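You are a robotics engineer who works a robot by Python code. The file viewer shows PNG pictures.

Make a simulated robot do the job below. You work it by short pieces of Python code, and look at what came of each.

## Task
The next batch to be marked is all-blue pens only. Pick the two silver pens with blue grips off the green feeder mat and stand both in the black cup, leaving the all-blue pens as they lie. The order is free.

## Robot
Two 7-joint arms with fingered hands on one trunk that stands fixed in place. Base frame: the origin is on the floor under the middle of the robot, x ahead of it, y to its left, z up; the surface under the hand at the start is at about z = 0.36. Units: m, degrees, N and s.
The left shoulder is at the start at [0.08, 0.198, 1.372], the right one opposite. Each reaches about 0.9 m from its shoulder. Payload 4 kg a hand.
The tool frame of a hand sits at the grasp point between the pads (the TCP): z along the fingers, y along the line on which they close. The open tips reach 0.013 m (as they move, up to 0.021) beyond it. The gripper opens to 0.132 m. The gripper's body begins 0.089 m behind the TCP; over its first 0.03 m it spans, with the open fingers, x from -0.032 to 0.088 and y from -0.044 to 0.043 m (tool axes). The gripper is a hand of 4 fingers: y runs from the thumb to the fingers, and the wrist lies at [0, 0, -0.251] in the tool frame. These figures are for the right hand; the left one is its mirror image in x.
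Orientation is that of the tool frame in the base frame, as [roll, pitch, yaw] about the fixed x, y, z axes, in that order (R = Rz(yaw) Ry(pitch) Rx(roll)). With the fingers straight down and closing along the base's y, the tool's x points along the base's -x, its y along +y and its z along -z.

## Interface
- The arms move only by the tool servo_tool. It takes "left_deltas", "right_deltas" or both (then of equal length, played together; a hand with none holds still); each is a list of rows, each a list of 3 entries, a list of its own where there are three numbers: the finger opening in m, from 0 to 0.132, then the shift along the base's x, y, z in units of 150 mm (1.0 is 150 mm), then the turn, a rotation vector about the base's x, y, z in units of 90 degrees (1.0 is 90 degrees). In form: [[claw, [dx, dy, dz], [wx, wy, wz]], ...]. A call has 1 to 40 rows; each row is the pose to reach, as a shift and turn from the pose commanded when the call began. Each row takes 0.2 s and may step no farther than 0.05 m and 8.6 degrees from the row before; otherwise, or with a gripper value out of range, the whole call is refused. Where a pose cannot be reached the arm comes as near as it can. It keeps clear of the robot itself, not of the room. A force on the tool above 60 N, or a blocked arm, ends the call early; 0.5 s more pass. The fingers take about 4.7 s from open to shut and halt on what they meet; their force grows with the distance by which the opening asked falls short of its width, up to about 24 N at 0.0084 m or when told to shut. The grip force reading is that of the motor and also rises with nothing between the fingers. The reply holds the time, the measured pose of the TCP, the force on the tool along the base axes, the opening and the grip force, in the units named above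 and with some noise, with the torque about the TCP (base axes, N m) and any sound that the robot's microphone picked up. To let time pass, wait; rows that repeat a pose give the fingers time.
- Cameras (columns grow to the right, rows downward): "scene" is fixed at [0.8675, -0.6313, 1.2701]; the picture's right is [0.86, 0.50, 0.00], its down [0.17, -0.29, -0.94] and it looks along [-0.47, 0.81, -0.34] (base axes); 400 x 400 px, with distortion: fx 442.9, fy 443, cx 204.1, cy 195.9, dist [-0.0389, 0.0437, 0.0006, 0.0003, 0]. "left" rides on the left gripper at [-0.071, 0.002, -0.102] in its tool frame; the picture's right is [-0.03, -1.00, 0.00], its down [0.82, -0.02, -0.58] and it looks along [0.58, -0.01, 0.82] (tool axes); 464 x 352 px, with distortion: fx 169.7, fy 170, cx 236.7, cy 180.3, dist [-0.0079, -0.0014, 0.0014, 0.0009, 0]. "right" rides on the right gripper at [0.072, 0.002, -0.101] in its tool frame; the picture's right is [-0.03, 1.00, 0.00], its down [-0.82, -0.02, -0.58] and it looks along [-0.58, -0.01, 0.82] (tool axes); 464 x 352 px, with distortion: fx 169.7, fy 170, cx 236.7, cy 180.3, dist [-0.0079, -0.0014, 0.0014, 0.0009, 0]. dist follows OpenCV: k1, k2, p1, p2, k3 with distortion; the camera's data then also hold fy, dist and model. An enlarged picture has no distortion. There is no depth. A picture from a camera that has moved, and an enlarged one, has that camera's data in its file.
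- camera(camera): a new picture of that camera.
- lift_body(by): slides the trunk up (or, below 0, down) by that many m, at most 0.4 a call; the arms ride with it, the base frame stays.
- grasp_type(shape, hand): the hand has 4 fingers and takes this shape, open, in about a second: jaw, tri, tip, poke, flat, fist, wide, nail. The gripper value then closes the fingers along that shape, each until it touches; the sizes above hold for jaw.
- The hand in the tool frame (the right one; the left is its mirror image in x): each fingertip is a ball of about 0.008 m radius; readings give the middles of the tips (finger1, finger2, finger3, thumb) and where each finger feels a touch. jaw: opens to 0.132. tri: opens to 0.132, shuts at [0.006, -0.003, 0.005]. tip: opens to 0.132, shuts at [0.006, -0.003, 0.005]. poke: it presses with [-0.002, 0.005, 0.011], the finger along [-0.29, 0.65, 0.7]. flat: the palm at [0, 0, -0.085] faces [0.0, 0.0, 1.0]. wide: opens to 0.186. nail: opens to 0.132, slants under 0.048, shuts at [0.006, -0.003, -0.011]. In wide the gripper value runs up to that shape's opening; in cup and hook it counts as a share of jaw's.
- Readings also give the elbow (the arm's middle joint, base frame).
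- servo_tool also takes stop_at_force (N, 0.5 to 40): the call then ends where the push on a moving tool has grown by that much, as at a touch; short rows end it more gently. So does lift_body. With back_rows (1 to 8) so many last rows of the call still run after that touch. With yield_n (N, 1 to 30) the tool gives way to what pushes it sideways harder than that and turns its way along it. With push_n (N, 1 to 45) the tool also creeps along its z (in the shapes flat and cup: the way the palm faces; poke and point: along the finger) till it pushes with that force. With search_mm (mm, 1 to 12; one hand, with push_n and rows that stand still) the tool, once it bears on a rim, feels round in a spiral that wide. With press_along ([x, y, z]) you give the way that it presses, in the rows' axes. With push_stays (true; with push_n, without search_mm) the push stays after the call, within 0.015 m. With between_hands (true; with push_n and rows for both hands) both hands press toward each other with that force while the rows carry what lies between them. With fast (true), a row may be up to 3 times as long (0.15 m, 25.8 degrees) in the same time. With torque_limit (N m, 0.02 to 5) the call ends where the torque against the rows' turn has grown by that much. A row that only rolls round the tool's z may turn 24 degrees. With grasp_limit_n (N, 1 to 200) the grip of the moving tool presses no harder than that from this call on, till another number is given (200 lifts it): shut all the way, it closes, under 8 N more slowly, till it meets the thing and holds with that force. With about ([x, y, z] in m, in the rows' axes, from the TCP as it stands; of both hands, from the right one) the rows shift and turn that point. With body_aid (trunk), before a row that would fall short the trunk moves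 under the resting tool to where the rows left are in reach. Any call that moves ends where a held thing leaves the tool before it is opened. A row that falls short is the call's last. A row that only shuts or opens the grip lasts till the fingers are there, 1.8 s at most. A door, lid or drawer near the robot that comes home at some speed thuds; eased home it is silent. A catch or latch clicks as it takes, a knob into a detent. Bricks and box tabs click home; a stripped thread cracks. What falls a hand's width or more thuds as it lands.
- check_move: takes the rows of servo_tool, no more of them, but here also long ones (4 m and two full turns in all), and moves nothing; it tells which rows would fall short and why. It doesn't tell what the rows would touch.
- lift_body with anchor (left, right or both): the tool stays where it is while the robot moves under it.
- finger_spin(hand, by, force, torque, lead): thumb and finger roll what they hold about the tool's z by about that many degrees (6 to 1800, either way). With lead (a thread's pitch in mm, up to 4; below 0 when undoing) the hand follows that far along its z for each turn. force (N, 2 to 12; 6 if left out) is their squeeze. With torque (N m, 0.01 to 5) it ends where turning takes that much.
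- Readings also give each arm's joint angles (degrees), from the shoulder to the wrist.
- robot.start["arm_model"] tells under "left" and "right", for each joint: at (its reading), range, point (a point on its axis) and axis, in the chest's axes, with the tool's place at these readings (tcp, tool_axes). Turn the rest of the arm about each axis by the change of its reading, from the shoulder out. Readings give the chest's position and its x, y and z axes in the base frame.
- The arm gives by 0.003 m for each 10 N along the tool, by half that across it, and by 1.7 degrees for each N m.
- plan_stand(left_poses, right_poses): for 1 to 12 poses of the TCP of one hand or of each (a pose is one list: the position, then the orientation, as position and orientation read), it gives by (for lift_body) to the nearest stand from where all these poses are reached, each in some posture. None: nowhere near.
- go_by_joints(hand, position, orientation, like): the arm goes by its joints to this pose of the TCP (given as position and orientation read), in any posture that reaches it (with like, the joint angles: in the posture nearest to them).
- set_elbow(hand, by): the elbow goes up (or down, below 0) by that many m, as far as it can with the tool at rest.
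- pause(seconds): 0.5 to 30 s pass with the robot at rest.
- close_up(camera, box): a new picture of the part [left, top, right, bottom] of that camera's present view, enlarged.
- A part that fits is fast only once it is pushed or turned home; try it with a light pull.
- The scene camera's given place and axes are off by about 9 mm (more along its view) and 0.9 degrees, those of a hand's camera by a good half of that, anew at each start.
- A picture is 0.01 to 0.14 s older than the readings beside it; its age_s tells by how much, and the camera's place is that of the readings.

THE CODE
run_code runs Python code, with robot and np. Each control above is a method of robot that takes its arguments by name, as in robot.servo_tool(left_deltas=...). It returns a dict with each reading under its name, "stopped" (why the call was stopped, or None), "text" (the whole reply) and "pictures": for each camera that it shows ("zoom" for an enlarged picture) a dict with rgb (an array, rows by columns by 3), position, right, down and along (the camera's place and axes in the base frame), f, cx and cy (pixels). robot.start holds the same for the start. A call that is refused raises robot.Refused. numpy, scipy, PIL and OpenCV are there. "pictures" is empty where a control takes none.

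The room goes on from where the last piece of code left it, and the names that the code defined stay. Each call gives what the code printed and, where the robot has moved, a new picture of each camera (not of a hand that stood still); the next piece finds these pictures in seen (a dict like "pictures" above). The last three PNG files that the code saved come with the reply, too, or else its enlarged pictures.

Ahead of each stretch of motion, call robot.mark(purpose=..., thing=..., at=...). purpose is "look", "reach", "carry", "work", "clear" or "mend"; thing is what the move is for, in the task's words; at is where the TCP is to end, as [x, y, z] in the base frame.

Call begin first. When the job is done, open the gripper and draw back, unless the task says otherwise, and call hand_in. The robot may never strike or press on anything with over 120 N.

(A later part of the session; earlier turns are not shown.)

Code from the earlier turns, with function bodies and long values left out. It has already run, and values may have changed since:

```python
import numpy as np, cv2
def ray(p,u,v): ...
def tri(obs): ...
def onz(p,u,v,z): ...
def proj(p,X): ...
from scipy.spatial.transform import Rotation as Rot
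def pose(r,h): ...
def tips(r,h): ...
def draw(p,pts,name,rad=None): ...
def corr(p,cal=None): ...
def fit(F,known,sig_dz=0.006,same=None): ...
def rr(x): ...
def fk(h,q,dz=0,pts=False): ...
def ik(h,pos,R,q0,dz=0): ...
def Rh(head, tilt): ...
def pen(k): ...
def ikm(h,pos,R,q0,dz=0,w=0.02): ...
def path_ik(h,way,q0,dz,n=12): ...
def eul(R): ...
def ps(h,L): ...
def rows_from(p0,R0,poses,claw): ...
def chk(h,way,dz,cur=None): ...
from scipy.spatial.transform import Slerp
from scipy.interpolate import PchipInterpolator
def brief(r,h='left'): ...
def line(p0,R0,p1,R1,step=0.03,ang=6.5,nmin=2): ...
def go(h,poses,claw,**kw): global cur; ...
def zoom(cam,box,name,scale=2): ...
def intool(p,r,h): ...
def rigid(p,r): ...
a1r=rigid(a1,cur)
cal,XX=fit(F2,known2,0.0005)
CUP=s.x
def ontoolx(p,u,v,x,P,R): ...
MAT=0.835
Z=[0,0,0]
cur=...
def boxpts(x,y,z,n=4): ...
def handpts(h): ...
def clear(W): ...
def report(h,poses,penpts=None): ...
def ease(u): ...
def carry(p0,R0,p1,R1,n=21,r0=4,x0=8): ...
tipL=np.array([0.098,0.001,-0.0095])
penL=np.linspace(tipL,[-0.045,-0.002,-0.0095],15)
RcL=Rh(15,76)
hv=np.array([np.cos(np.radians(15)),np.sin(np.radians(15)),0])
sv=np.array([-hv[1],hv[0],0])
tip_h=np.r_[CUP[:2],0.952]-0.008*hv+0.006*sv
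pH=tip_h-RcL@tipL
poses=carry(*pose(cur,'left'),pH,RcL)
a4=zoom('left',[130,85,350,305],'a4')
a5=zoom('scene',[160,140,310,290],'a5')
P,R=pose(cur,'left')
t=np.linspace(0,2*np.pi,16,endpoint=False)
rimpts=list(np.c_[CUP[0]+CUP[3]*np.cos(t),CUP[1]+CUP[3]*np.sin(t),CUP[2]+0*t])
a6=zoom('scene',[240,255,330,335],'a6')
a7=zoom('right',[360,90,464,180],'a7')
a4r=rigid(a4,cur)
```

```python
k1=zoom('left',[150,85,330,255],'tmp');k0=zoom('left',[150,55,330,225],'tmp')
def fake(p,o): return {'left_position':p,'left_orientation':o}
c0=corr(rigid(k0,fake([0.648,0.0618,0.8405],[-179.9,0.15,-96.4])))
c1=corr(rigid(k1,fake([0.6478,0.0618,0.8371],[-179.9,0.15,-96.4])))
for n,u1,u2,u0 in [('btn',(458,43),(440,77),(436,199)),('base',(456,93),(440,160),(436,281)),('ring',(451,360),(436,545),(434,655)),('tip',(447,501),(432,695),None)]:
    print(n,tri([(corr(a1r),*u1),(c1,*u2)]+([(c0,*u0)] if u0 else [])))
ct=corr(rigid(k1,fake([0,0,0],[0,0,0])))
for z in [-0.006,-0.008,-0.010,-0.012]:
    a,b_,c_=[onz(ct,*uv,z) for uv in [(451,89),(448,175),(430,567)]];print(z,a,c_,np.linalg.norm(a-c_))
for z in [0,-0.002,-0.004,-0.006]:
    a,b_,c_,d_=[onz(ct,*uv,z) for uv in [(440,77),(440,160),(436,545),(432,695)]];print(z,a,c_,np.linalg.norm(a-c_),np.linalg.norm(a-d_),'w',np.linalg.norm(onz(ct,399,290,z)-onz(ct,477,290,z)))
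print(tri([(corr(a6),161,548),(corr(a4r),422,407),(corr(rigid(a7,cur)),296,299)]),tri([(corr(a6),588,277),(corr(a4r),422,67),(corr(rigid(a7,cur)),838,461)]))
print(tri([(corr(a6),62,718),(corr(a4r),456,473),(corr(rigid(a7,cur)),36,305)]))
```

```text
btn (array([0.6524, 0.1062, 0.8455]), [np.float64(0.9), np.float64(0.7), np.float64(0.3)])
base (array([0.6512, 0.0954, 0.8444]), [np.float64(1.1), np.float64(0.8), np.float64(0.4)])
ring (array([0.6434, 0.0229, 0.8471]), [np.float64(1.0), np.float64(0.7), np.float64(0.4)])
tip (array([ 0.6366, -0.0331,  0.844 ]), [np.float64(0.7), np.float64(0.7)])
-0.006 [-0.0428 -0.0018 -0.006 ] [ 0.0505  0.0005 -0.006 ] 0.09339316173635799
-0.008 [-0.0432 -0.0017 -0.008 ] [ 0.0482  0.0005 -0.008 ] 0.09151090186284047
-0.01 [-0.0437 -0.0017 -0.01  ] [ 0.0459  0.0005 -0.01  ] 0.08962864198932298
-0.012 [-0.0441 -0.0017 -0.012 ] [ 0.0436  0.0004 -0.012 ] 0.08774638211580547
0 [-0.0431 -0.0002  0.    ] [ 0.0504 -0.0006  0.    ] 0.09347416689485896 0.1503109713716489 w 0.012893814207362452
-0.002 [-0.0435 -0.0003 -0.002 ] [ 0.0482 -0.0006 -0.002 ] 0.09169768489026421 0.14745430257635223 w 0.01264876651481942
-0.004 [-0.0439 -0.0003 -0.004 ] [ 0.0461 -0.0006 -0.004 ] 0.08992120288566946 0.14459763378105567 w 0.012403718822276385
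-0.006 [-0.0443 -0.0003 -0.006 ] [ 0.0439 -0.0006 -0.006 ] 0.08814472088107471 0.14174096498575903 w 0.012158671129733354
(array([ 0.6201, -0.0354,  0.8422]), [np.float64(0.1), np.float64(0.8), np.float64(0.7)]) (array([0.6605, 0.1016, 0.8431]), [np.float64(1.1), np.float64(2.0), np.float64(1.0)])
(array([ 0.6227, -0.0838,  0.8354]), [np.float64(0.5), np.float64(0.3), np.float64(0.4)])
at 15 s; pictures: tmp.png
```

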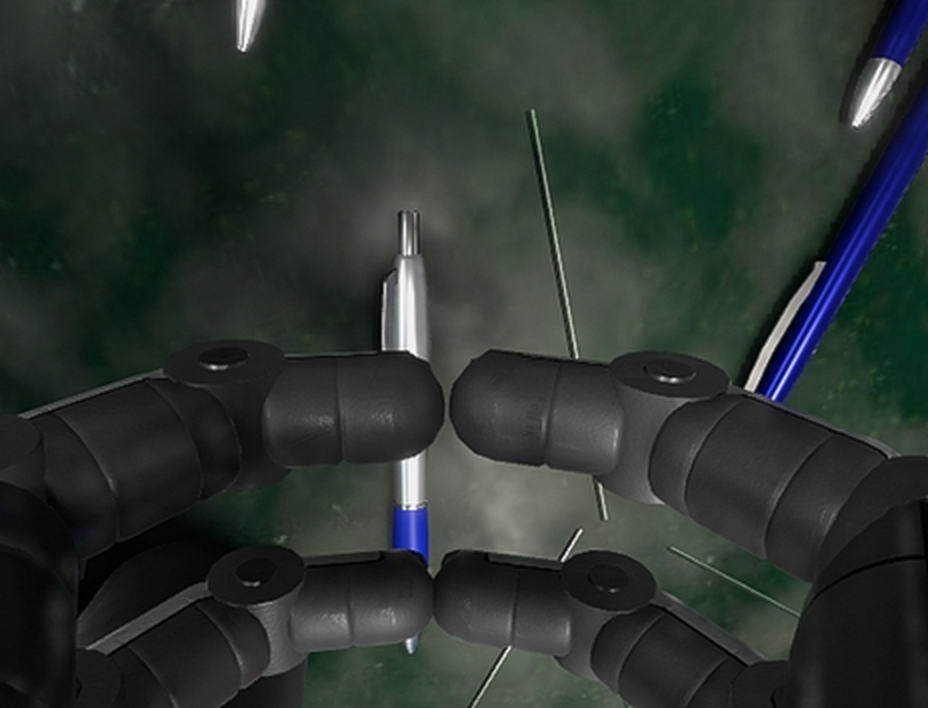

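```python
tB=np.array([0.6195,-0.0355,0.8418]);bB=np.array([0.6622,0.1018,0.8418]);dB=(bB-tB)/np.linalg.norm(bB-tB);hB=np.degrees(np.arctan2(dB[1],dB[0]))
pB=tB+0.085*dB;pB[2]=0.835;RB=Rh(hB,0)
p0,R0=pose(cur,'left');sl=Slerp([0,1],Rot.from_matrix([R0,RB]))
fr=[0.03,0.10,0.22,0.38,0.55,0.71,0.84,0.93,0.98,1.0];fx=[0.15,0.42,0.7,0.9,1,1,1,1,1,1]
poses=[(np.r_[p0[:2]+(pB-p0)[:2]*a,p0[2]+(pB-p0)[2]*k],sl(a).as_matrix()) for a,k in zip(fx,fr)]
report('left',poses)
assert min(clear(p+handpts('left')@R.T)[0] for p,R in poses)>0.01
robot.mark(purpose='mend',thing='silver pen with blue grip that slipped',at=[float(a) for a in pB])
go('left',poses,0.024)
a4=zoom('left',[150,70,330,240],'a4');a5=zoom('scene',[230,220,340,330],'a5')
```

```text
[0.6464 0.0593 0.9364] step 0.004 2.2 hand [0.03  0.127 0.099] pen 
[0.6459 0.055  0.9291] step 0.009 4.0 hand [0.025 0.126 0.094] pen 
[0.6453 0.0505 0.9165] step 0.013 4.1 hand [0.02  0.123 0.083] pen 
[0.6449 0.0473 0.8998] step 0.017 2.9 hand [0.015 0.117 0.068] pen 
[0.6447 0.0457 0.882 ] step 0.018 1.5 hand [0.013 0.111 0.051] pen 
[0.6447 0.0457 0.8653] step 0.017 0.0 hand [0.013 0.107 0.034] pen 
[0.6447 0.0457 0.8517] step 0.014 0.0 hand [0.013 0.105 0.021] pen 
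[0.6447 0.0457 0.8423] step 0.009 0.0 hand [0.013 0.104 0.011] pen 
[0.6447 0.0457 0.8371] step 0.005 0.0 hand [0.013 0.104 0.006] pen 
[0.6447 0.0457 0.835 ] step 0.002 0.0 hand [0.013 0.104 0.004] pen 
t 17.8 stopped None
  left_position: [0.6449, 0.0448, 0.8328]
  left_orientation: [-179.9, 0.1, -107.2]
  left_contact_force: [0.3, 0.9, 0.0]
  left_wrist_torque: [0.03, 0.01, -0.01]
  left_finger_gap: 0.0231
  left_finger_force: 0.0
  left_shape: nail
  left_fingertips: [[-0.0174, 0.0204, -0.0109], [0.0177, 0.02, -0.0112], [0.0175, -0.0194, -0.0115], [-0.0183, -0.0196, -0.0098]]
  left_joint angles: [-15.2, 38.9, 31.2, 33.6, 133.0, 129.8, -48.9]
  left_elbow: [0.3439, 0.1265, 1.0511]
  left joints allow a turn about the tool's z of: [130.0, -230.0]
  trunk travel left (down, up): [-0.614, 0.226]
  chest position: [0.0042, -0.0009, 1.2039]
at 18 s; pictures: scene, left, a4.png, a5.png
```

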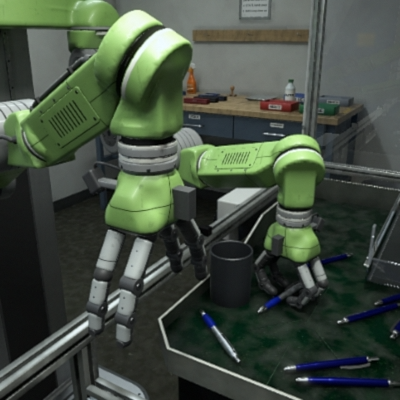

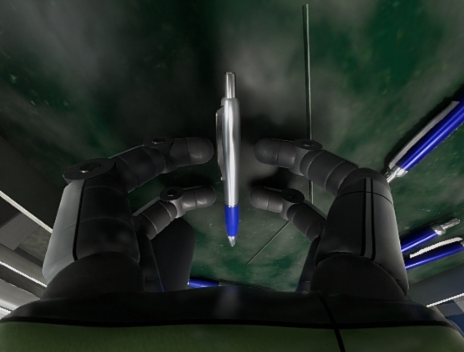

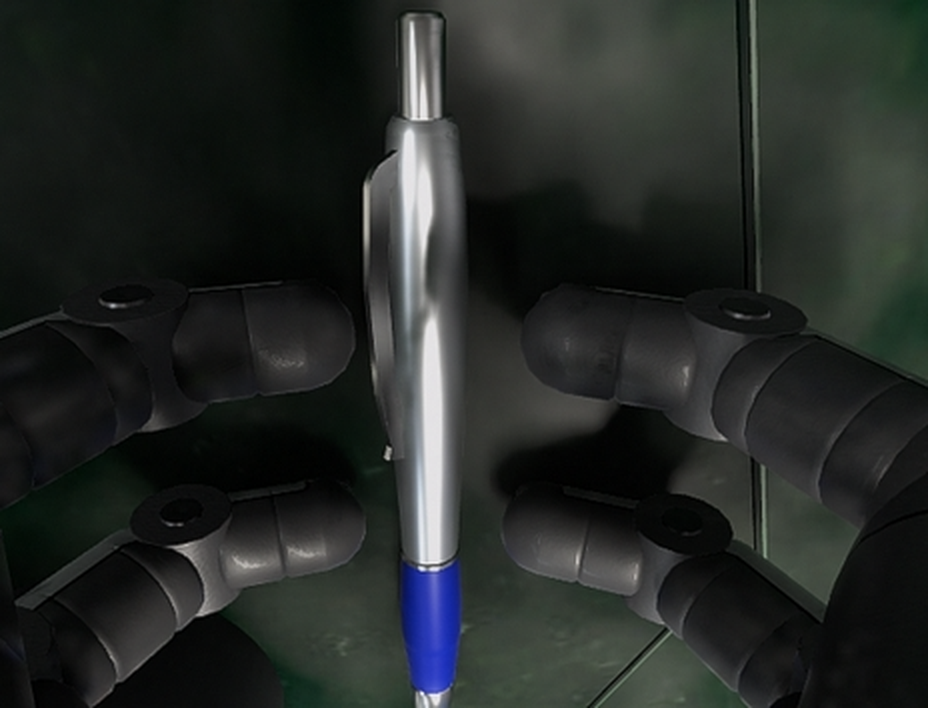

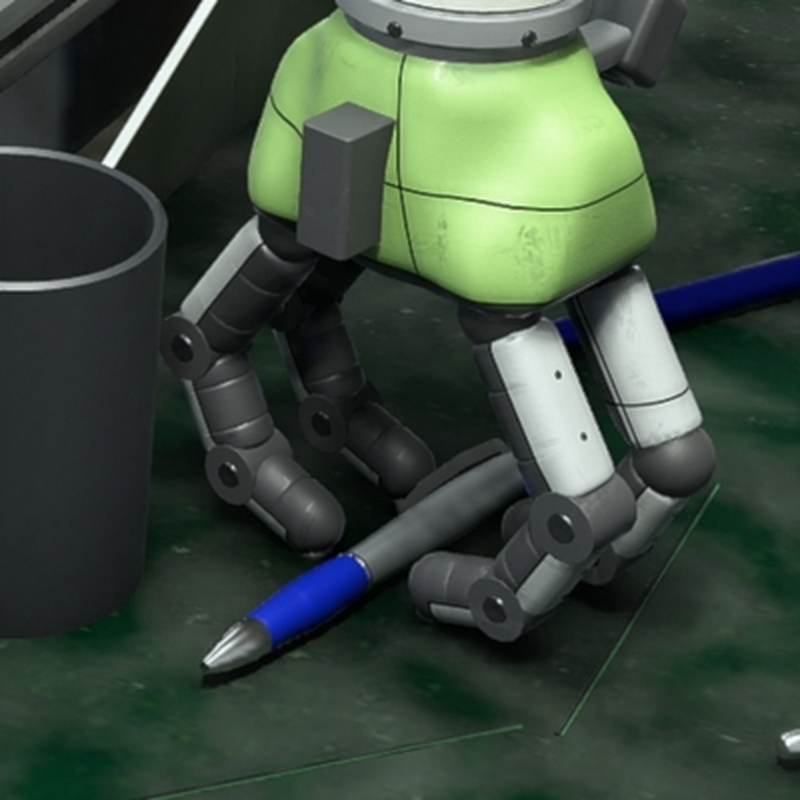

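```python
sh=[float(a) for a in RB[:,1]*0.001/0.15]
cur=robot.servo_tool(left_deltas=[[0.024,sh,Z]]*4,push_n=3);brief(cur)
if cur['left_contact_force'][2]>1.0:
    cur=robot.servo_tool(left_deltas=[[0.0,Z,Z]]*2,push_n=3,grasp_limit_n=3);brief(cur)
    g1=zoom('left',[150,70,330,240],'g1')
    if cur['left_finger_gap']<0.015:
        robot.mark(purpose='carry',thing='silver pen with blue grip, to the black cup',at=[float(a) for a in pH-[0,0,0.083]])
        cur=robot.servo_tool(left_deltas=[[0.0,[0,0,0.008*i/0.15],Z] for i in (1,2)]);brief(cur)
        g2=zoom('left',[150,70,330,240],'g2');a5=zoom('scene',[230,220,340,330],'a5')
```

```text
t 18.8 stopped None
  left_position: [0.6438, 0.0458, 0.8326]
  left_orientation: [-179.7, 0.2, -107.2]
  left_contact_force: [0.3, -0.8, 2.5]
  left_mean force: [0.45, -0.27, 1.58]
  left_wrist_torque: [-0.02, 0.0, -0.01]
  left_finger_gap: 0.0236
  left_finger_force: 0.0
  left_shape: nail
  left_fingertips: [[-0.0174, 0.0204, -0.0109], [0.0177, 0.02, -0.0112], [0.0175, -0.0194, -0.0115], [-0.0177, -0.0203, -0.0106]]
  left_touch: [-, [0.0194, 0.0169, -0.0032], [0.0204, -0.0169, -0.0034], [-0.0179, -0.0187, -0.0026]]
  left_joint angles: [-15.1, 38.3, 31.4, 34.0, 133.1, 129.6, -48.9]
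  left_elbow: [0.3442, 0.1257, 1.0475]
  left joints allow a turn about the tool's z of: [130.0, -220.0]
  trunk travel left (down, up): [-0.614, 0.226]
  chest position: [0.0038, -0.001, 1.204]
t 20.2 stopped None
  left_position: [0.6436, 0.0461, 0.8321]
  left_orientation: [-179.8, 0.2, -107.2]
  left_contact_force: [0.2, 0.2, 1.5]
  left_mean force: [-0.02, -0.07, 2.57]
  left_wrist_torque: [-0.01, -0.02, -0.01]
  left_finger_gap: 0.0104
  left_finger_force: 3.3
  left_shape: nail
  left_fingertips: [[-0.019, 0.0126, -0.0112], [0.0182, 0.0127, -0.0115], [0.0179, -0.0118, -0.0114], [-0.0176, -0.014, -0.0109]]
  left_touch: [[-0.0183, 0.0048, -0.0106], [0.0171, 0.0069, -0.0093], [0.0179, -0.0056, -0.0099], [-0.0177, -0.0091, -0.0082]]
  left_joint angles: [-15.1, 38.3, 31.4, 33.9, 133.0, 129.7, -48.9]
  left_elbow: [0.3442, 0.1257, 1.0475]
  left joints allow a turn about the tool's z of: [130.0, -220.0]
  trunk travel left (down, up): [-0.614, 0.226]
  chest position: [0.0039, -0.001, 1.2039]
t 21.0 stopped None
  left_position: [0.6442, 0.0458, 0.8477]
  left_orientation: [-179.8, 0.2, -107.2]
  left_contact_force: [-0.2, -0.4, -0.3]
  left_wrist_torque: [-0.01, 0.03, 0.0]
  left_finger_gap: 0.0102
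  left_finger_force: 2.6
  left_shape: nail
  left_fingertips: [[-0.019, 0.0126, -0.0112], [0.0182, 0.0127, -0.0115], [0.0179, -0.0118, -0.0114], [-0.0176, -0.014, -0.0109]]
  left_touch: [[-0.0182, 0.0056, -0.0112], [0.0178, 0.0047, -0.0109], [0.0178, -0.0066, -0.011], [-0.0193, -0.006, -0.0107]]
  left_joint angles: [-15.2, 38.5, 33.6, 33.1, 131.2, 132.4, -50.7]
  left_elbow: [0.3482, 0.1262, 1.0551]
  left joints allow a turn about the tool's z of: [130.0, -230.0]
  trunk travel left (down, up): [-0.614, 0.226]
  chest position: [0.0041, -0.0009, 1.2039]
at 21 s; pictures: scene, left, g1.png, g2.png, a5.png
```

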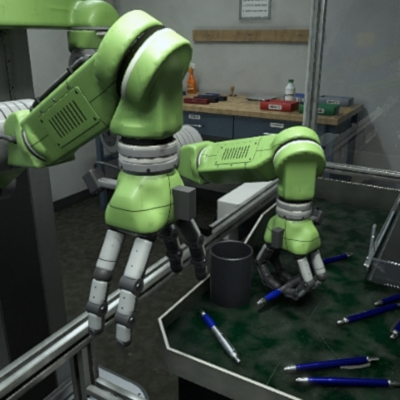

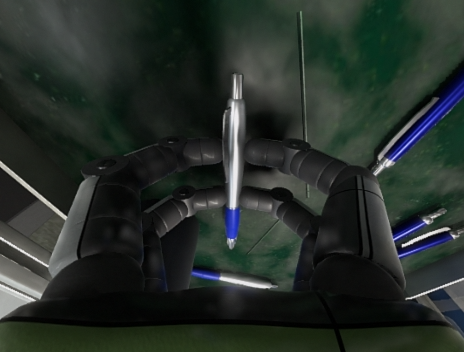

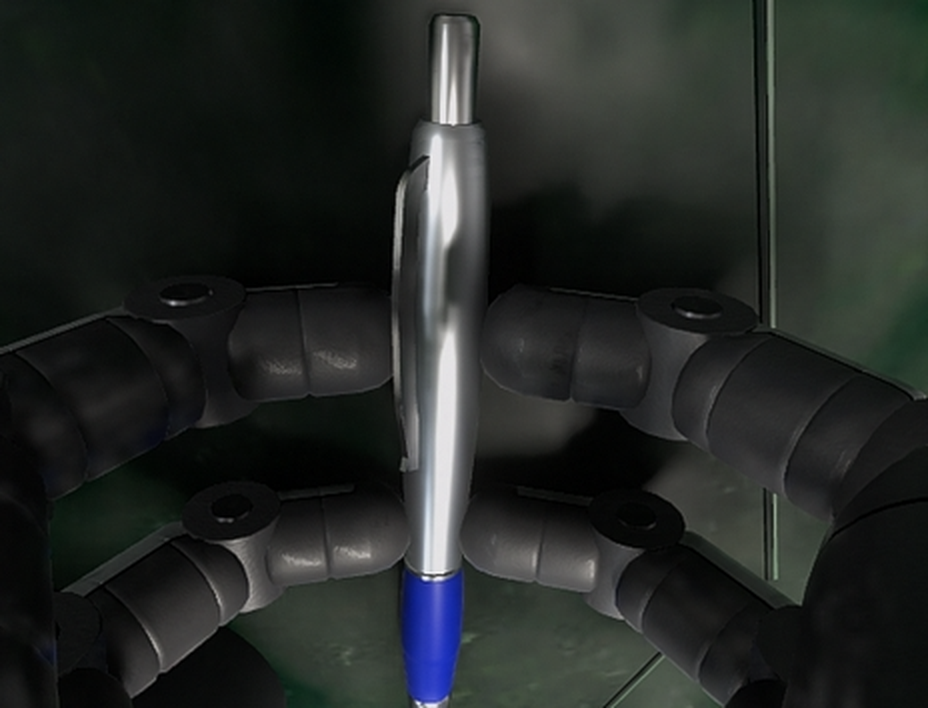

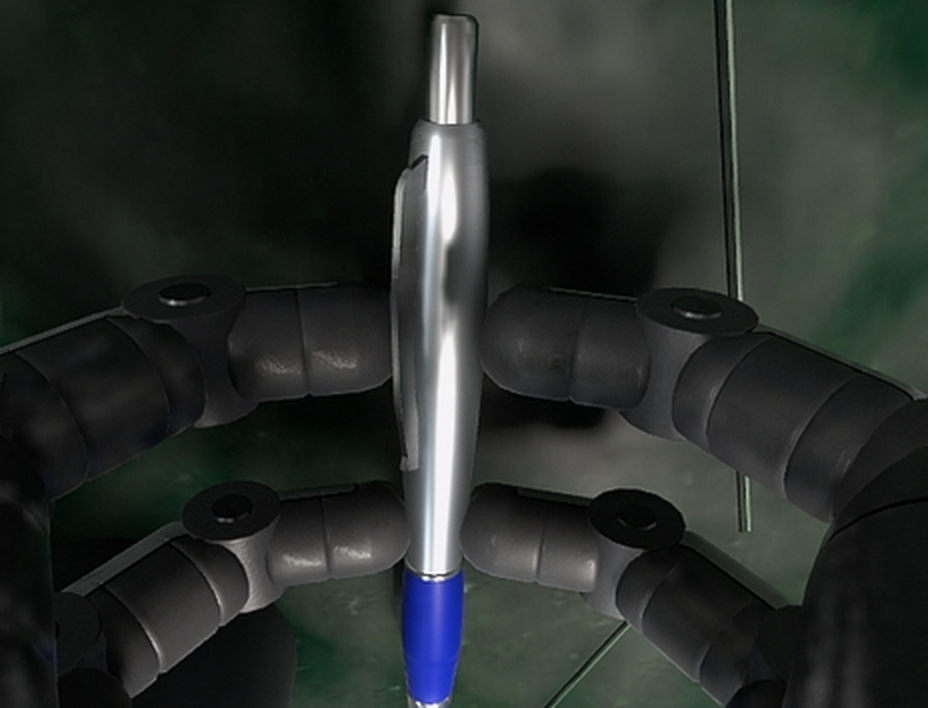

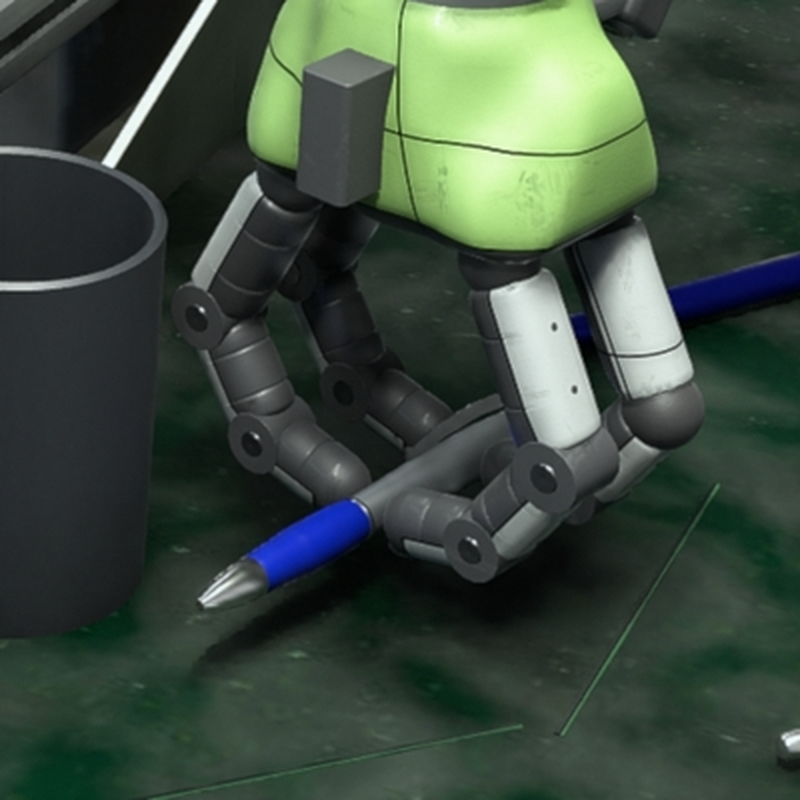

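```python
tipL=np.array([0.0855,0.0015,-0.0103]);penL=np.linspace(tipL,[-0.058,-0.002,-0.0103],15)
RcL=Rh(18,76);hv=np.array([np.cos(np.radians(18)),np.sin(np.radians(18)),0]);sv=np.array([-hv[1],hv[0],0])
tip_h=np.r_[CUP[:2],0.950]-0.005*hv+0.005*sv
pH=tip_h-RcL@tipL
def carry2(p0,R0,p1,R1,n=29,r0=5,x0=12):
    sl=Slerp([0,1],Rot.from_matrix([R0,R1]));H=p1[2]-p0[2];k=int(0.85*H/0.009)
    zf=PchipInterpolator([0,1,2,k,n],[0,.008,.016,k*0.009,H])
    return [(np.r_[p0[:2]+(p1-p0)[:2]*ease((i-x0)/(n-x0)),p0[2]+zf(i)],sl(min(1,ease((i-r0)/(n-r0)))).as_matrix()) for i in range(1,n+1)]
poses=carry2(*pose(cur,'left'),pH,RcL);report('left',poses,penL)
assert min(clear(p+penL@R.T)[0] for p,R in poses)>0.014
robot.mark(purpose='carry',thing='silver pen with blue grip, to the black cup',at=[float(pH[0]),float(pH[1]),0.96])
go('left',poses,0.0)
g3=zoom('left',[150,70,330,240],'g3')
a4=zoom('left',[130,85,350,305],'a4');a5=zoom('scene',[160,140,310,290],'a5')
P,R=pose(cur,'left')
draw(corr(rigid(a4,cur)),rimpts+[P+R@tipL],'a4');draw(corr(a5),rimpts+[P+R@tipL],'a5')
```

```text
[0.6442 0.0458 0.8557] step 0.008 0.0 hand [0.013 0.104 0.025] pen [0.031 0.15  0.031]
[0.6442 0.0458 0.8637] step 0.008 0.0 hand [0.013 0.106 0.033] pen [0.031 0.15  0.039]
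[0.6442 0.0458 0.8725] step 0.009 0.0 hand [0.013 0.108 0.041] pen [0.031 0.15  0.047]
[0.6442 0.0458 0.882 ] step 0.010 0.0 hand [0.013 0.11  0.051] pen [0.031 0.15  0.057]
[0.6442 0.0458 0.8922] step 0.010 0.0 hand [0.013 0.114 0.061] pen [0.031 0.151 0.067]
[0.6442 0.0458 0.9027] step 0.011 1.8 hand [0.015 0.117 0.071] pen [0.03  0.15  0.076]
[0.6442 0.0458 0.9136] step 0.011 2.3 hand [0.017 0.121 0.081] pen [0.028 0.15  0.084]
[0.6442 0.0458 0.9245] step 0.011 2.8 hand [0.019 0.125 0.09 ] pen [0.026 0.149 0.091]
[0.6442 0.0458 0.9354] step 0.011 3.2 hand [0.023 0.128 0.1  ] pen [0.024 0.149 0.098]
[0.6442 0.0458 0.946 ] step 0.011 3.6 hand [0.028 0.132 0.109] pen [0.023 0.149 0.105]
[0.6442 0.0458 0.9563] step 0.010 3.9 hand [0.035 0.136 0.117] pen [0.023 0.148 0.11 ]
[0.6442 0.0458 0.966 ] step 0.010 4.2 hand [0.041 0.139 0.125] pen [0.025 0.148 0.115]
[0.6422 0.0445 0.975 ] step 0.009 4.4 hand [0.046 0.141 0.132] pen [0.026 0.146 0.118]
[0.6395 0.0428 0.9831] step 0.009 4.6 hand [0.051 0.142 0.139] pen [0.026 0.143 0.121]
[0.6362 0.0406 0.9902] step 0.008 4.8 hand [0.054 0.142 0.144] pen [0.027 0.14  0.122]
[0.6323 0.0381 0.9961] step 0.008 4.9 hand [0.057 0.141 0.148] pen [0.027 0.136 0.122]
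[0.6279 0.0353 1.0007] step 0.007 4.9 hand [0.058 0.14  0.15 ] pen [0.027 0.131 0.121]
[0.6232 0.0323 1.0045] step 0.007 4.9 hand [0.059 0.137 0.152] pen [0.027 0.126 0.12 ]
[0.6183 0.0291 1.0082] step 0.007 4.9 hand [0.06  0.135 0.154] pen [0.028 0.122 0.119]
[0.6132 0.0258 1.0118] step 0.007 4.8 hand [0.062 0.134 0.156] pen [0.029 0.118 0.118]
[0.6081 0.0225 1.0152] step 0.007 4.6 hand [0.064 0.133 0.158] pen [0.032 0.114 0.117]
[0.603  0.0192 1.0184] step 0.007 4.4 hand [0.066 0.132 0.161] pen [0.034 0.111 0.116]
[0.5981 0.0161 1.0213] step 0.007 4.2 hand [0.068 0.128 0.163] pen [0.036 0.108 0.116]
[0.5934 0.013  1.0239] step 0.006 3.9 hand [0.069 0.123 0.165] pen [0.039 0.106 0.116]
[0.5891 0.0102 1.0261] step 0.006 3.6 hand [0.071 0.119 0.166] pen [0.039 0.104 0.116]
[0.5852 0.0077 1.028 ] step 0.005 3.2 hand [0.073 0.116 0.168] pen [0.037 0.103 0.116]
[0.5819 0.0056 1.0293] step 0.004 2.8 hand [0.074 0.113 0.169] pen [0.036 0.102 0.116]
[0.5791 0.0038 1.0302] step 0.003 2.3 hand [0.075 0.11  0.166] pen [0.035 0.101 0.115]
[0.5772 0.0025 1.0305] step 0.002 1.8 hand [0.075 0.108 0.164] pen [0.034 0.1   0.115]
t 27.2 stopped None
  left_position: [0.5765, 0.0021, 1.0298]
  left_orientation: [179.8, 75.9, -162.0]
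  left_contact_force: [-0.2, 0.3, 1.0]
  left_wrist_torque: [0.0, 0.03, -0.04]
  left_finger_gap: 0.0103
  left_finger_force: 3.1
  left_shape: nail
  left_fingertips: [[-0.019, 0.0126, -0.0112], [0.0178, 0.0119, -0.0118], [0.0179, -0.0118, -0.0114], [-0.0176, -0.014, -0.0109]]
  left_touch: [[-0.018, 0.0041, -0.0102], [0.0186, 0.0052, -0.0114], [0.0176, -0.0065, -0.0109], [-0.019, -0.0077, -0.011]]
  left_joint angles: [-45.9, -19.2, 68.9, 71.5, 89.2, 90.9, -64.6]
  left_elbow: [0.1462, 0.1267, 0.965]
  left joints allow a turn about the tool's z of: [120.0, -250.0]
  trunk travel left (down, up): [-0.614, 0.226]
  chest position: [0.002, -0.0015, 1.2052]
at 27 s; pictures: scene, left, g3.png, a4.png, a5.png
```

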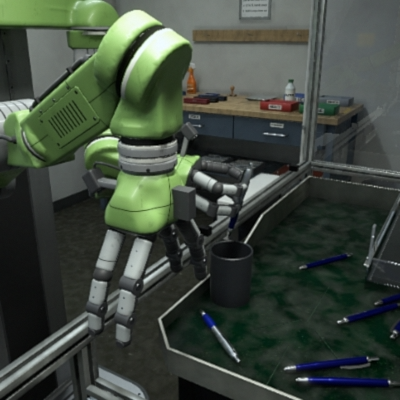

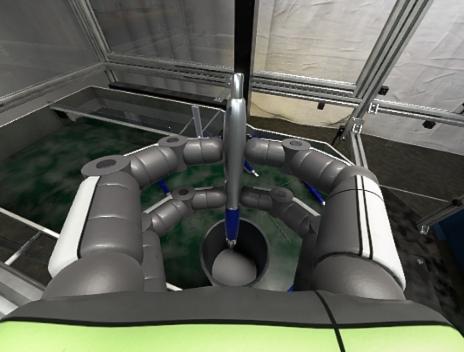

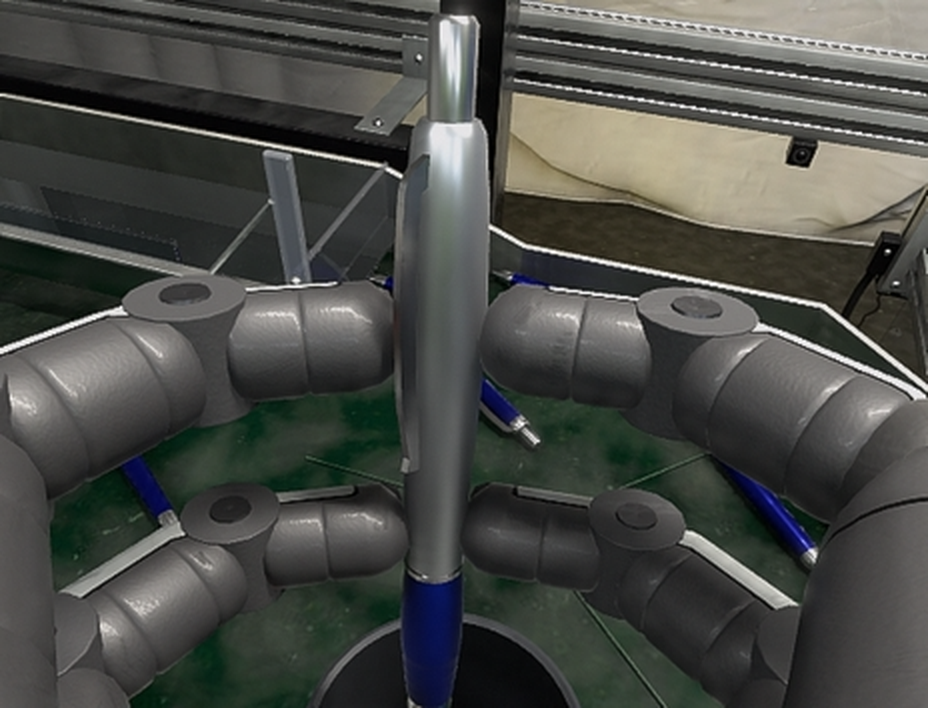

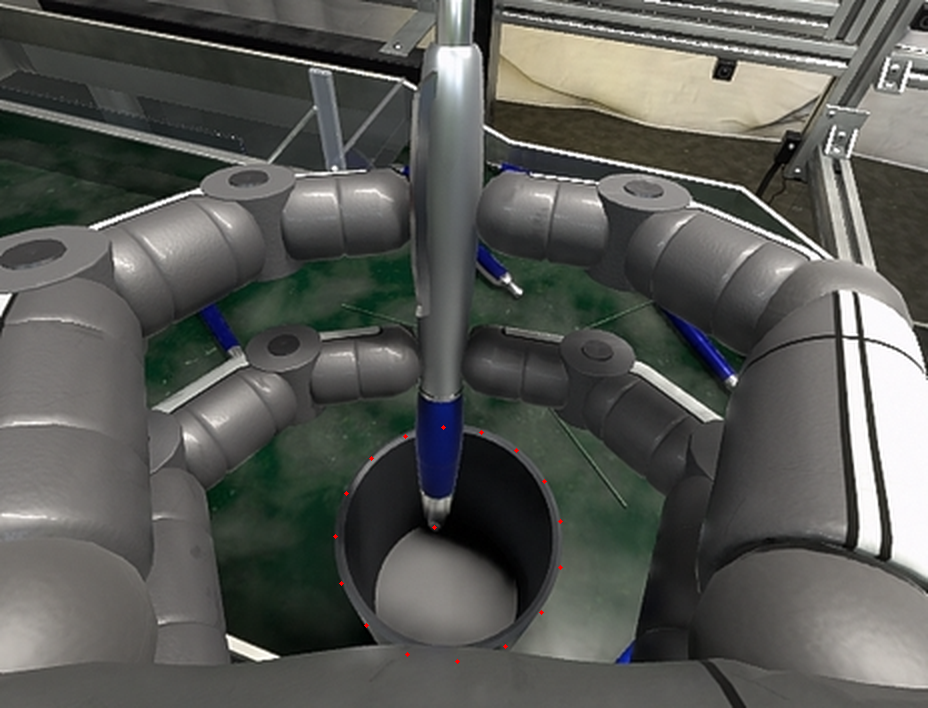

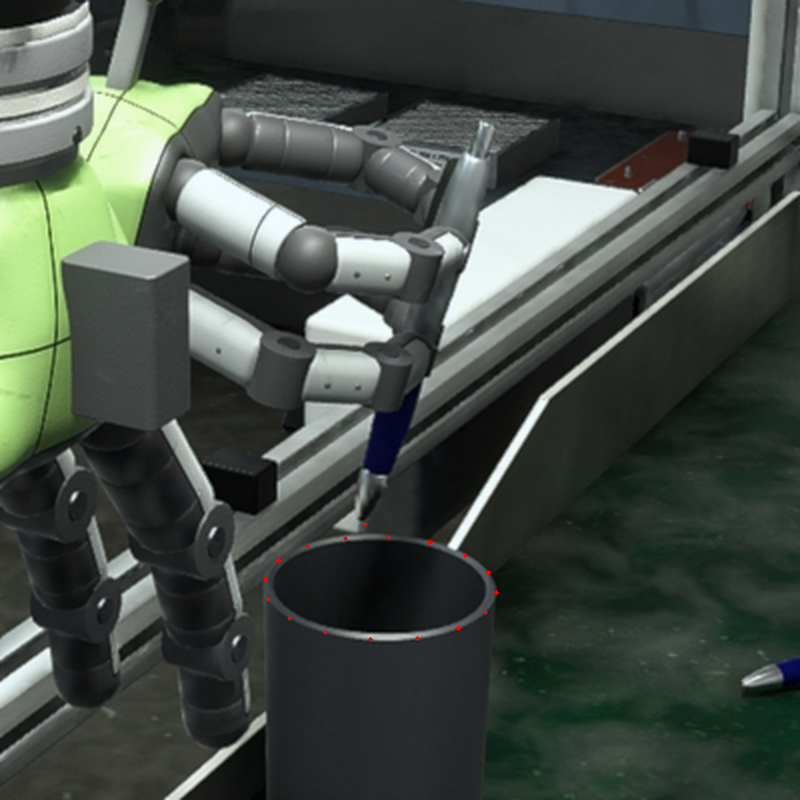

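```python
p0,R0=pose(cur,'left');pI=np.r_[pH[:2]-0.001*hv[:2],0.960]
poses=line(p0,R0,pI,R0,step=0.009);report('left',poses[-2:],penL)
assert clear(pI+handpts('left')@R0.T)[0]>0.003
go('left',poses,0.0)
a5=zoom('scene',[160,170,310,320],'a5')
if cur['stopped'] is None and np.linalg.norm(np.array(cur['left_position'])-pI)<0.005:
    robot.mark(purpose='clear',thing='silver pen with blue grip in the black cup',at=[float(a) for a in pI])
    cur=robot.servo_tool(left_deltas=[[0.034,Z,Z]]);brief(cur)
a4=zoom('left',[130,85,350,305],'a4');a6=zoom('scene',[160,170,310,320],'a6')
```

```text
[0.5762 0.0022 0.9659] step 0.064 0.0 hand [0.011 0.044 0.1  ] pen [0.027 0.079 0.05 ]
[0.5762 0.0022 0.96  ] step 0.006 0.0 hand [0.005 0.038 0.094] pen [0.027 0.079 0.045]
t 29.1 stopped None
  left_position: [0.5757, 0.0039, 0.9599]
  left_orientation: [179.7, 75.9, -162.0]
  left_contact_force: [-0.2, -1.1, -0.7]
  left_wrist_torque: [-0.02, -0.05, 0.02]
  left_finger_gap: 0.0102
  left_finger_force: 3.1
  left_shape: nail
  left_fingertips: [[-0.019, 0.0126, -0.0112], [0.0176, 0.0118, -0.0112], [0.0179, -0.0118, -0.0114], [-0.0176, -0.014, -0.0109]]
  left_touch: [[-0.0175, 0.0053, -0.0113], [0.018, 0.0057, -0.0101], [0.0186, -0.006, -0.0111], [-0.0188, -0.0077, -0.0112]]
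  left_joint angles: [-45.9, -20.3, 61.5, 70.3, 88.7, 85.7, -53.3]
  left_elbow: [0.1339, 0.142, 0.9481]
  left joints allow a turn about the tool's z of: [130.0, -230.0]
  trunk travel left (down, up): [-0.614, 0.226]
  chest position: [0.0021, -0.0016, 1.2052]
t 30.7 stopped None
  left_position: [0.5757, 0.0038, 0.9602]
  left_orientation: [179.9, 75.9, -162.1]
  left_contact_force: [-0.7, 0.3, -0.4]
  left_mean force: [-0.07, -0.27, -0.2]
  left_wrist_torque: [-0.04, 0.0, 0.0]
  left_finger_gap: 0.0326
  left_finger_force: 0.1
  left_shape: nail
  left_fingertips: [[-0.0182, 0.0252, -0.011], [0.018, 0.0246, -0.0111], [0.0184, -0.0251, -0.011], [-0.0187, -0.0249, -0.0115]]
  left_joint angles: [-45.9, -20.3, 61.6, 70.3, 88.8, 85.7, -53.4]
  left_elbow: [0.1342, 0.1402, 0.945]
  left joints allow a turn about the tool's z of: [130.0, -230.0]
  trunk travel left (down, up): [-0.614, 0.226]
  chest position: [0.002, -0.0016, 1.2052]
at 31 s; pictures: scene, left, a5.png, a4.png, a6.png
```

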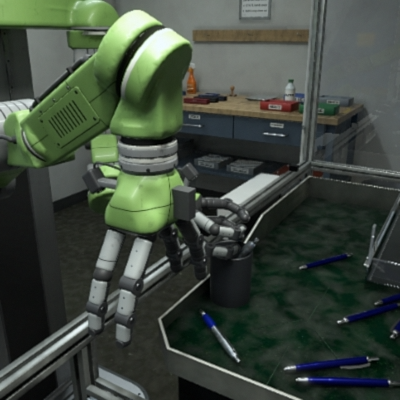

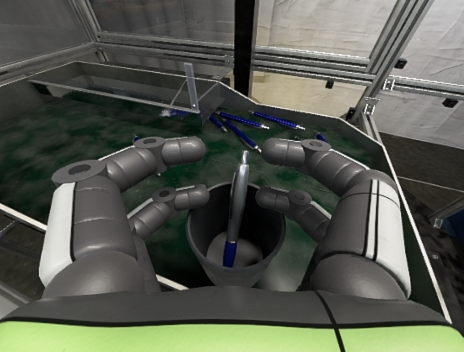

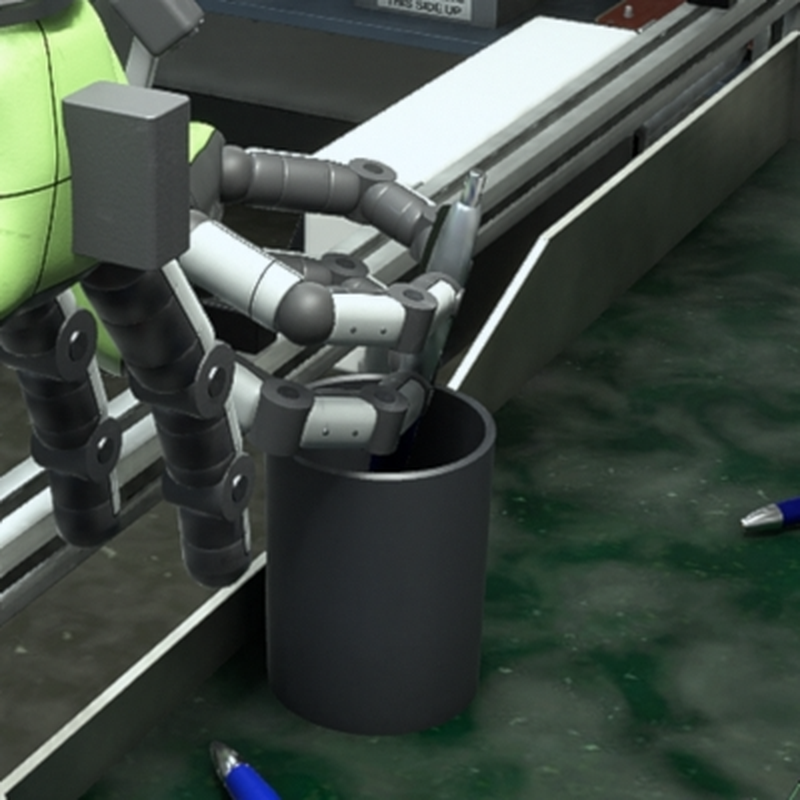

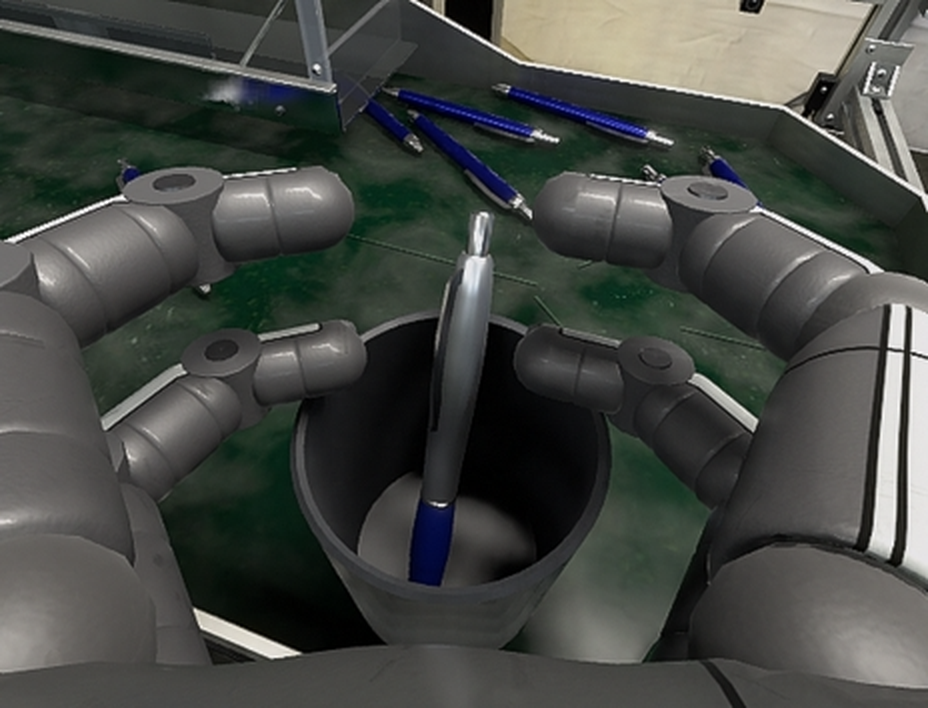

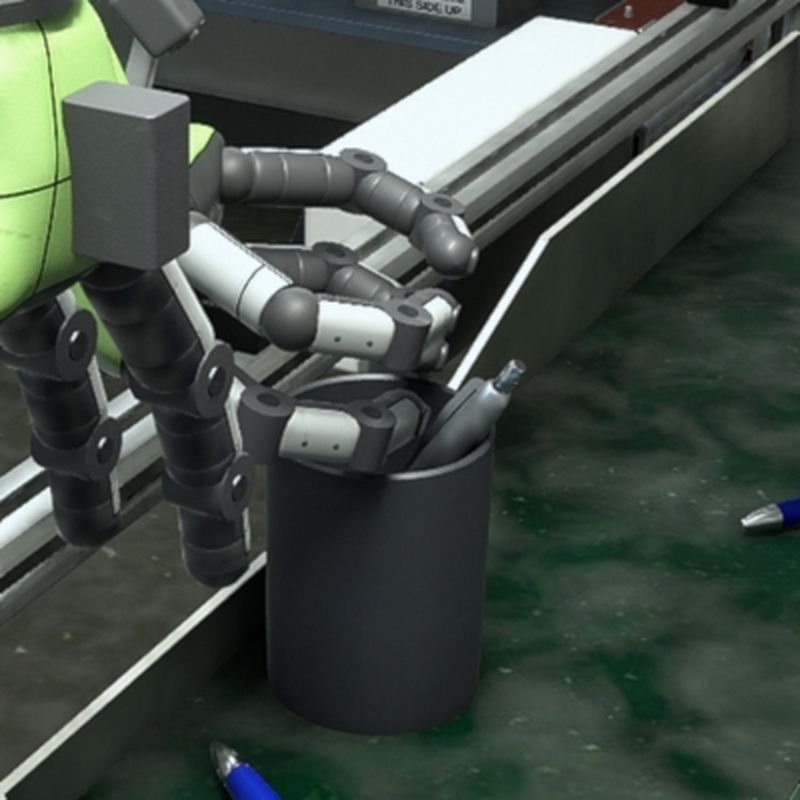

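```python
print('pen1 top',tri([(corr(rigid(a4,cur)),481,216),(corr(a6),516,366)]))
p0,R0=pose(cur,'left');pE=np.array([0.57,0.23,1.06])
n=12;poses=[(np.r_[p0[:2]+(pE-p0)[:2]*ease((i-3)/(n-3)),p0[2]+(pE-p0)[2]*ease(i/7)],R0) for i in range(1,n+1)]
report('left',poses)
t=robot.check_move(left_deltas=rows_from(p0,R0,poses,0.034))['text'];print(t)
tA,dA,hA=pen('A');RA=Rh(hA,0);pA=tA+0.085*dA;hovA=np.r_[pA[:2],0.885]
posesR=line(*pose(cur,'right'),hovA,RA,step=0.013);report('right',posesR)
if 'every row' in t:
    robot.mark(purpose='clear',thing='silver pen with blue grip in the black cup',at=[float(a) for a in pE])
    go('left',poses,[0.034]*3+[0.07]*(n-3))
    if cur['stopped'] is None and min(clear(p+handpts('right')@R.T)[0] for p,R in posesR)>0.02:
        robot.mark(purpose='reach',thing='second silver pen with blue grip',at=[float(pA[0]),float(pA[1]),0.832])
        cur=robot.grasp_type(shape='nail',hand='right')
        go('right',line(*pose(cur,'right'),hovA,RA,step=0.013),0.024)
        h1=zoom('right',[140,30,340,250],'h1');h2=zoom('scene',[150,240,300,390],'h2')
        draw(corr(rigid(h1,cur)),list(tips(cur,'right'))+[XX[k] for k in ['A_tip','A_ring','A_btn']],'h1',0.008)
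```

```text
pen1 top (array([0.5973, 0.0007, 0.9581]), [np.float64(0.4), np.float64(0.4)])
[0.5757 0.0038 0.9692] step 0.009 0.0 hand [0.014 0.047 0.103] pen 
[0.5757 0.0038 0.9835] step 0.014 0.0 hand [0.028 0.061 0.117] pen 
[0.5757 0.0038 1.0009] step 0.017 0.0 hand [0.046 0.079 0.135] pen 
[0.5753 0.0185 1.0193] step 0.024 0.0 hand [0.063 0.097 0.153] pen 
[0.5748 0.041  1.0367] step 0.028 0.0 hand [0.08  0.115 0.171] pen 
[0.5741 0.0691 1.051 ] step 0.032 0.0 hand [0.096 0.129 0.185] pen 
[0.5733 0.1006 1.06  ] step 0.033 0.0 hand [0.109 0.138 0.194] pen 
[0.5724 0.1332 1.06  ] step 0.033 0.0 hand [0.116 0.138 0.194] pen 
[0.5716 0.1647 1.06  ] step 0.031 0.0 hand [0.127 0.138 0.194] pen 
[0.5709 0.1928 1.06  ] step 0.028 0.0 hand [0.141 0.138 0.194] pen 
[0.5704 0.2153 1.06  ] step 0.023 0.0 hand [0.156 0.138 0.194] pen 
[0.57 0.23 1.06] step 0.015 0.0 hand [0.166 0.138 0.194] pen 
every row is in reach
left fingertips at the last pose, as now bent (base frame): [[0.557, 0.25, 1.08], [0.549, 0.247, 1.045], [0.564, 0.2, 1.045], [0.572, 0.203, 1.08]]
[ 0.5953 -0.2792  0.999 ] step 0.007 1.3 hand [0.201 0.15  0.168] pen 
[ 0.5956 -0.2719  0.9935] step 0.009 1.7 hand [0.192 0.146 0.162] pen 
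[ 0.596  -0.2632  0.9868] step 0.011 2.0 hand [0.18  0.142 0.156] pen 
[ 0.5964 -0.2534  0.9794] step 0.012 2.3 hand [0.168 0.137 0.148] pen 
[ 0.5968 -0.2427  0.9712] step 0.013 2.5 hand [0.154 0.131 0.14 ] pen 
[ 0.5973 -0.2313  0.9625] step 0.014 2.7 hand [0.14  0.125 0.131] pen 
[ 0.5978 -0.2194  0.9534] step 0.015 2.8 hand [0.126 0.118 0.122] pen 
[ 0.5983 -0.2074  0.9442] step 0.015 2.8 hand [0.111 0.112 0.113] pen 
[ 0.5988 -0.1953  0.935 ] step 0.015 2.8 hand [0.098 0.106 0.104] pen 
[ 0.5993 -0.1834  0.9259] step 0.015 2.8 hand [0.085 0.1   0.095] pen 
[ 0.5998 -0.172   0.9172] step 0.014 2.7 hand [0.073 0.096 0.086] pen 
[ 0.6002 -0.1613  0.9091] step 0.013 2.5 hand [0.064 0.092 0.078] pen 
[ 0.6006 -0.1515  0.9016] step 0.012 2.3 hand [0.056 0.089 0.071] pen 
[ 0.601  -0.1429  0.8949] step 0.011 2.0 hand [0.05  0.086 0.064] pen 
[ 0.6013 -0.1355  0.8894] step 0.009 1.7 hand [0.046 0.084 0.058] pen 
[ 0.6015 -0.1298  0.885 ] step 0.007 1.3 hand [0.044 0.082 0.054] pen 
t 34.2 stopped None
  left_position: [0.5694, 0.2292, 1.0589]
  left_orientation: [180.0, 75.9, -161.8]
  left_contact_force: [0.2, 0.2, -0.7]
  left_wrist_torque: [0.02, -0.02, 0.03]
  left_finger_gap: 0.0698
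  left_finger_force: 0.1
  left_shape: nail
  left_fingertips: [[-0.0182, 0.0431, 0.0038], [0.0176, 0.0432, 0.0036], [0.0172, -0.0431, 0.0031], [-0.0177, -0.0428, 0.0034]]
  left_joint angles: [-9.9, -43.1, 73.7, 98.8, 128.8, 69.9, -84.3]
  left_elbow: [0.0796, 0.1985, 0.9573]
  left joints allow a turn about the tool's z of: [90.0, -270.0]
  trunk travel left (down, up): [-0.614, 0.226]
  chest position: [0.0024, -0.0005, 1.2058]
t 39.1 stopped None
  right_position: [0.5996, -0.1287, 0.8868]
  right_orientation: [179.8, 0.1, 143.6]
  right_contact_force: [-0.8, -0.2, 0.2]
  right_wrist_torque: [0.02, -0.01, 0.03]
  right_finger_gap: 0.0227
  right_finger_force: 0.2
  right_shape: nail
  right_fingertips: [[0.0177, 0.0203, -0.0112], [-0.0179, 0.0195, -0.0108], [-0.0181, -0.0205, -0.0117], [0.0184, -0.0201, -0.0109]]
  right_joint angles: [-7.4, 18.5, 62.7, 31.4, 120.6, 147.2, 74.3]
  right_elbow: [0.3012, -0.168, 1.0533]
  right joints allow a turn about the tool's z of: [110.0, -260.0]
  trunk travel left (down, up): [-0.614, 0.226]
  chest position: [0.002, 0.0005, 1.2023]
at 39 s; pictures: scene, right, left, h2.png, h1.png
```

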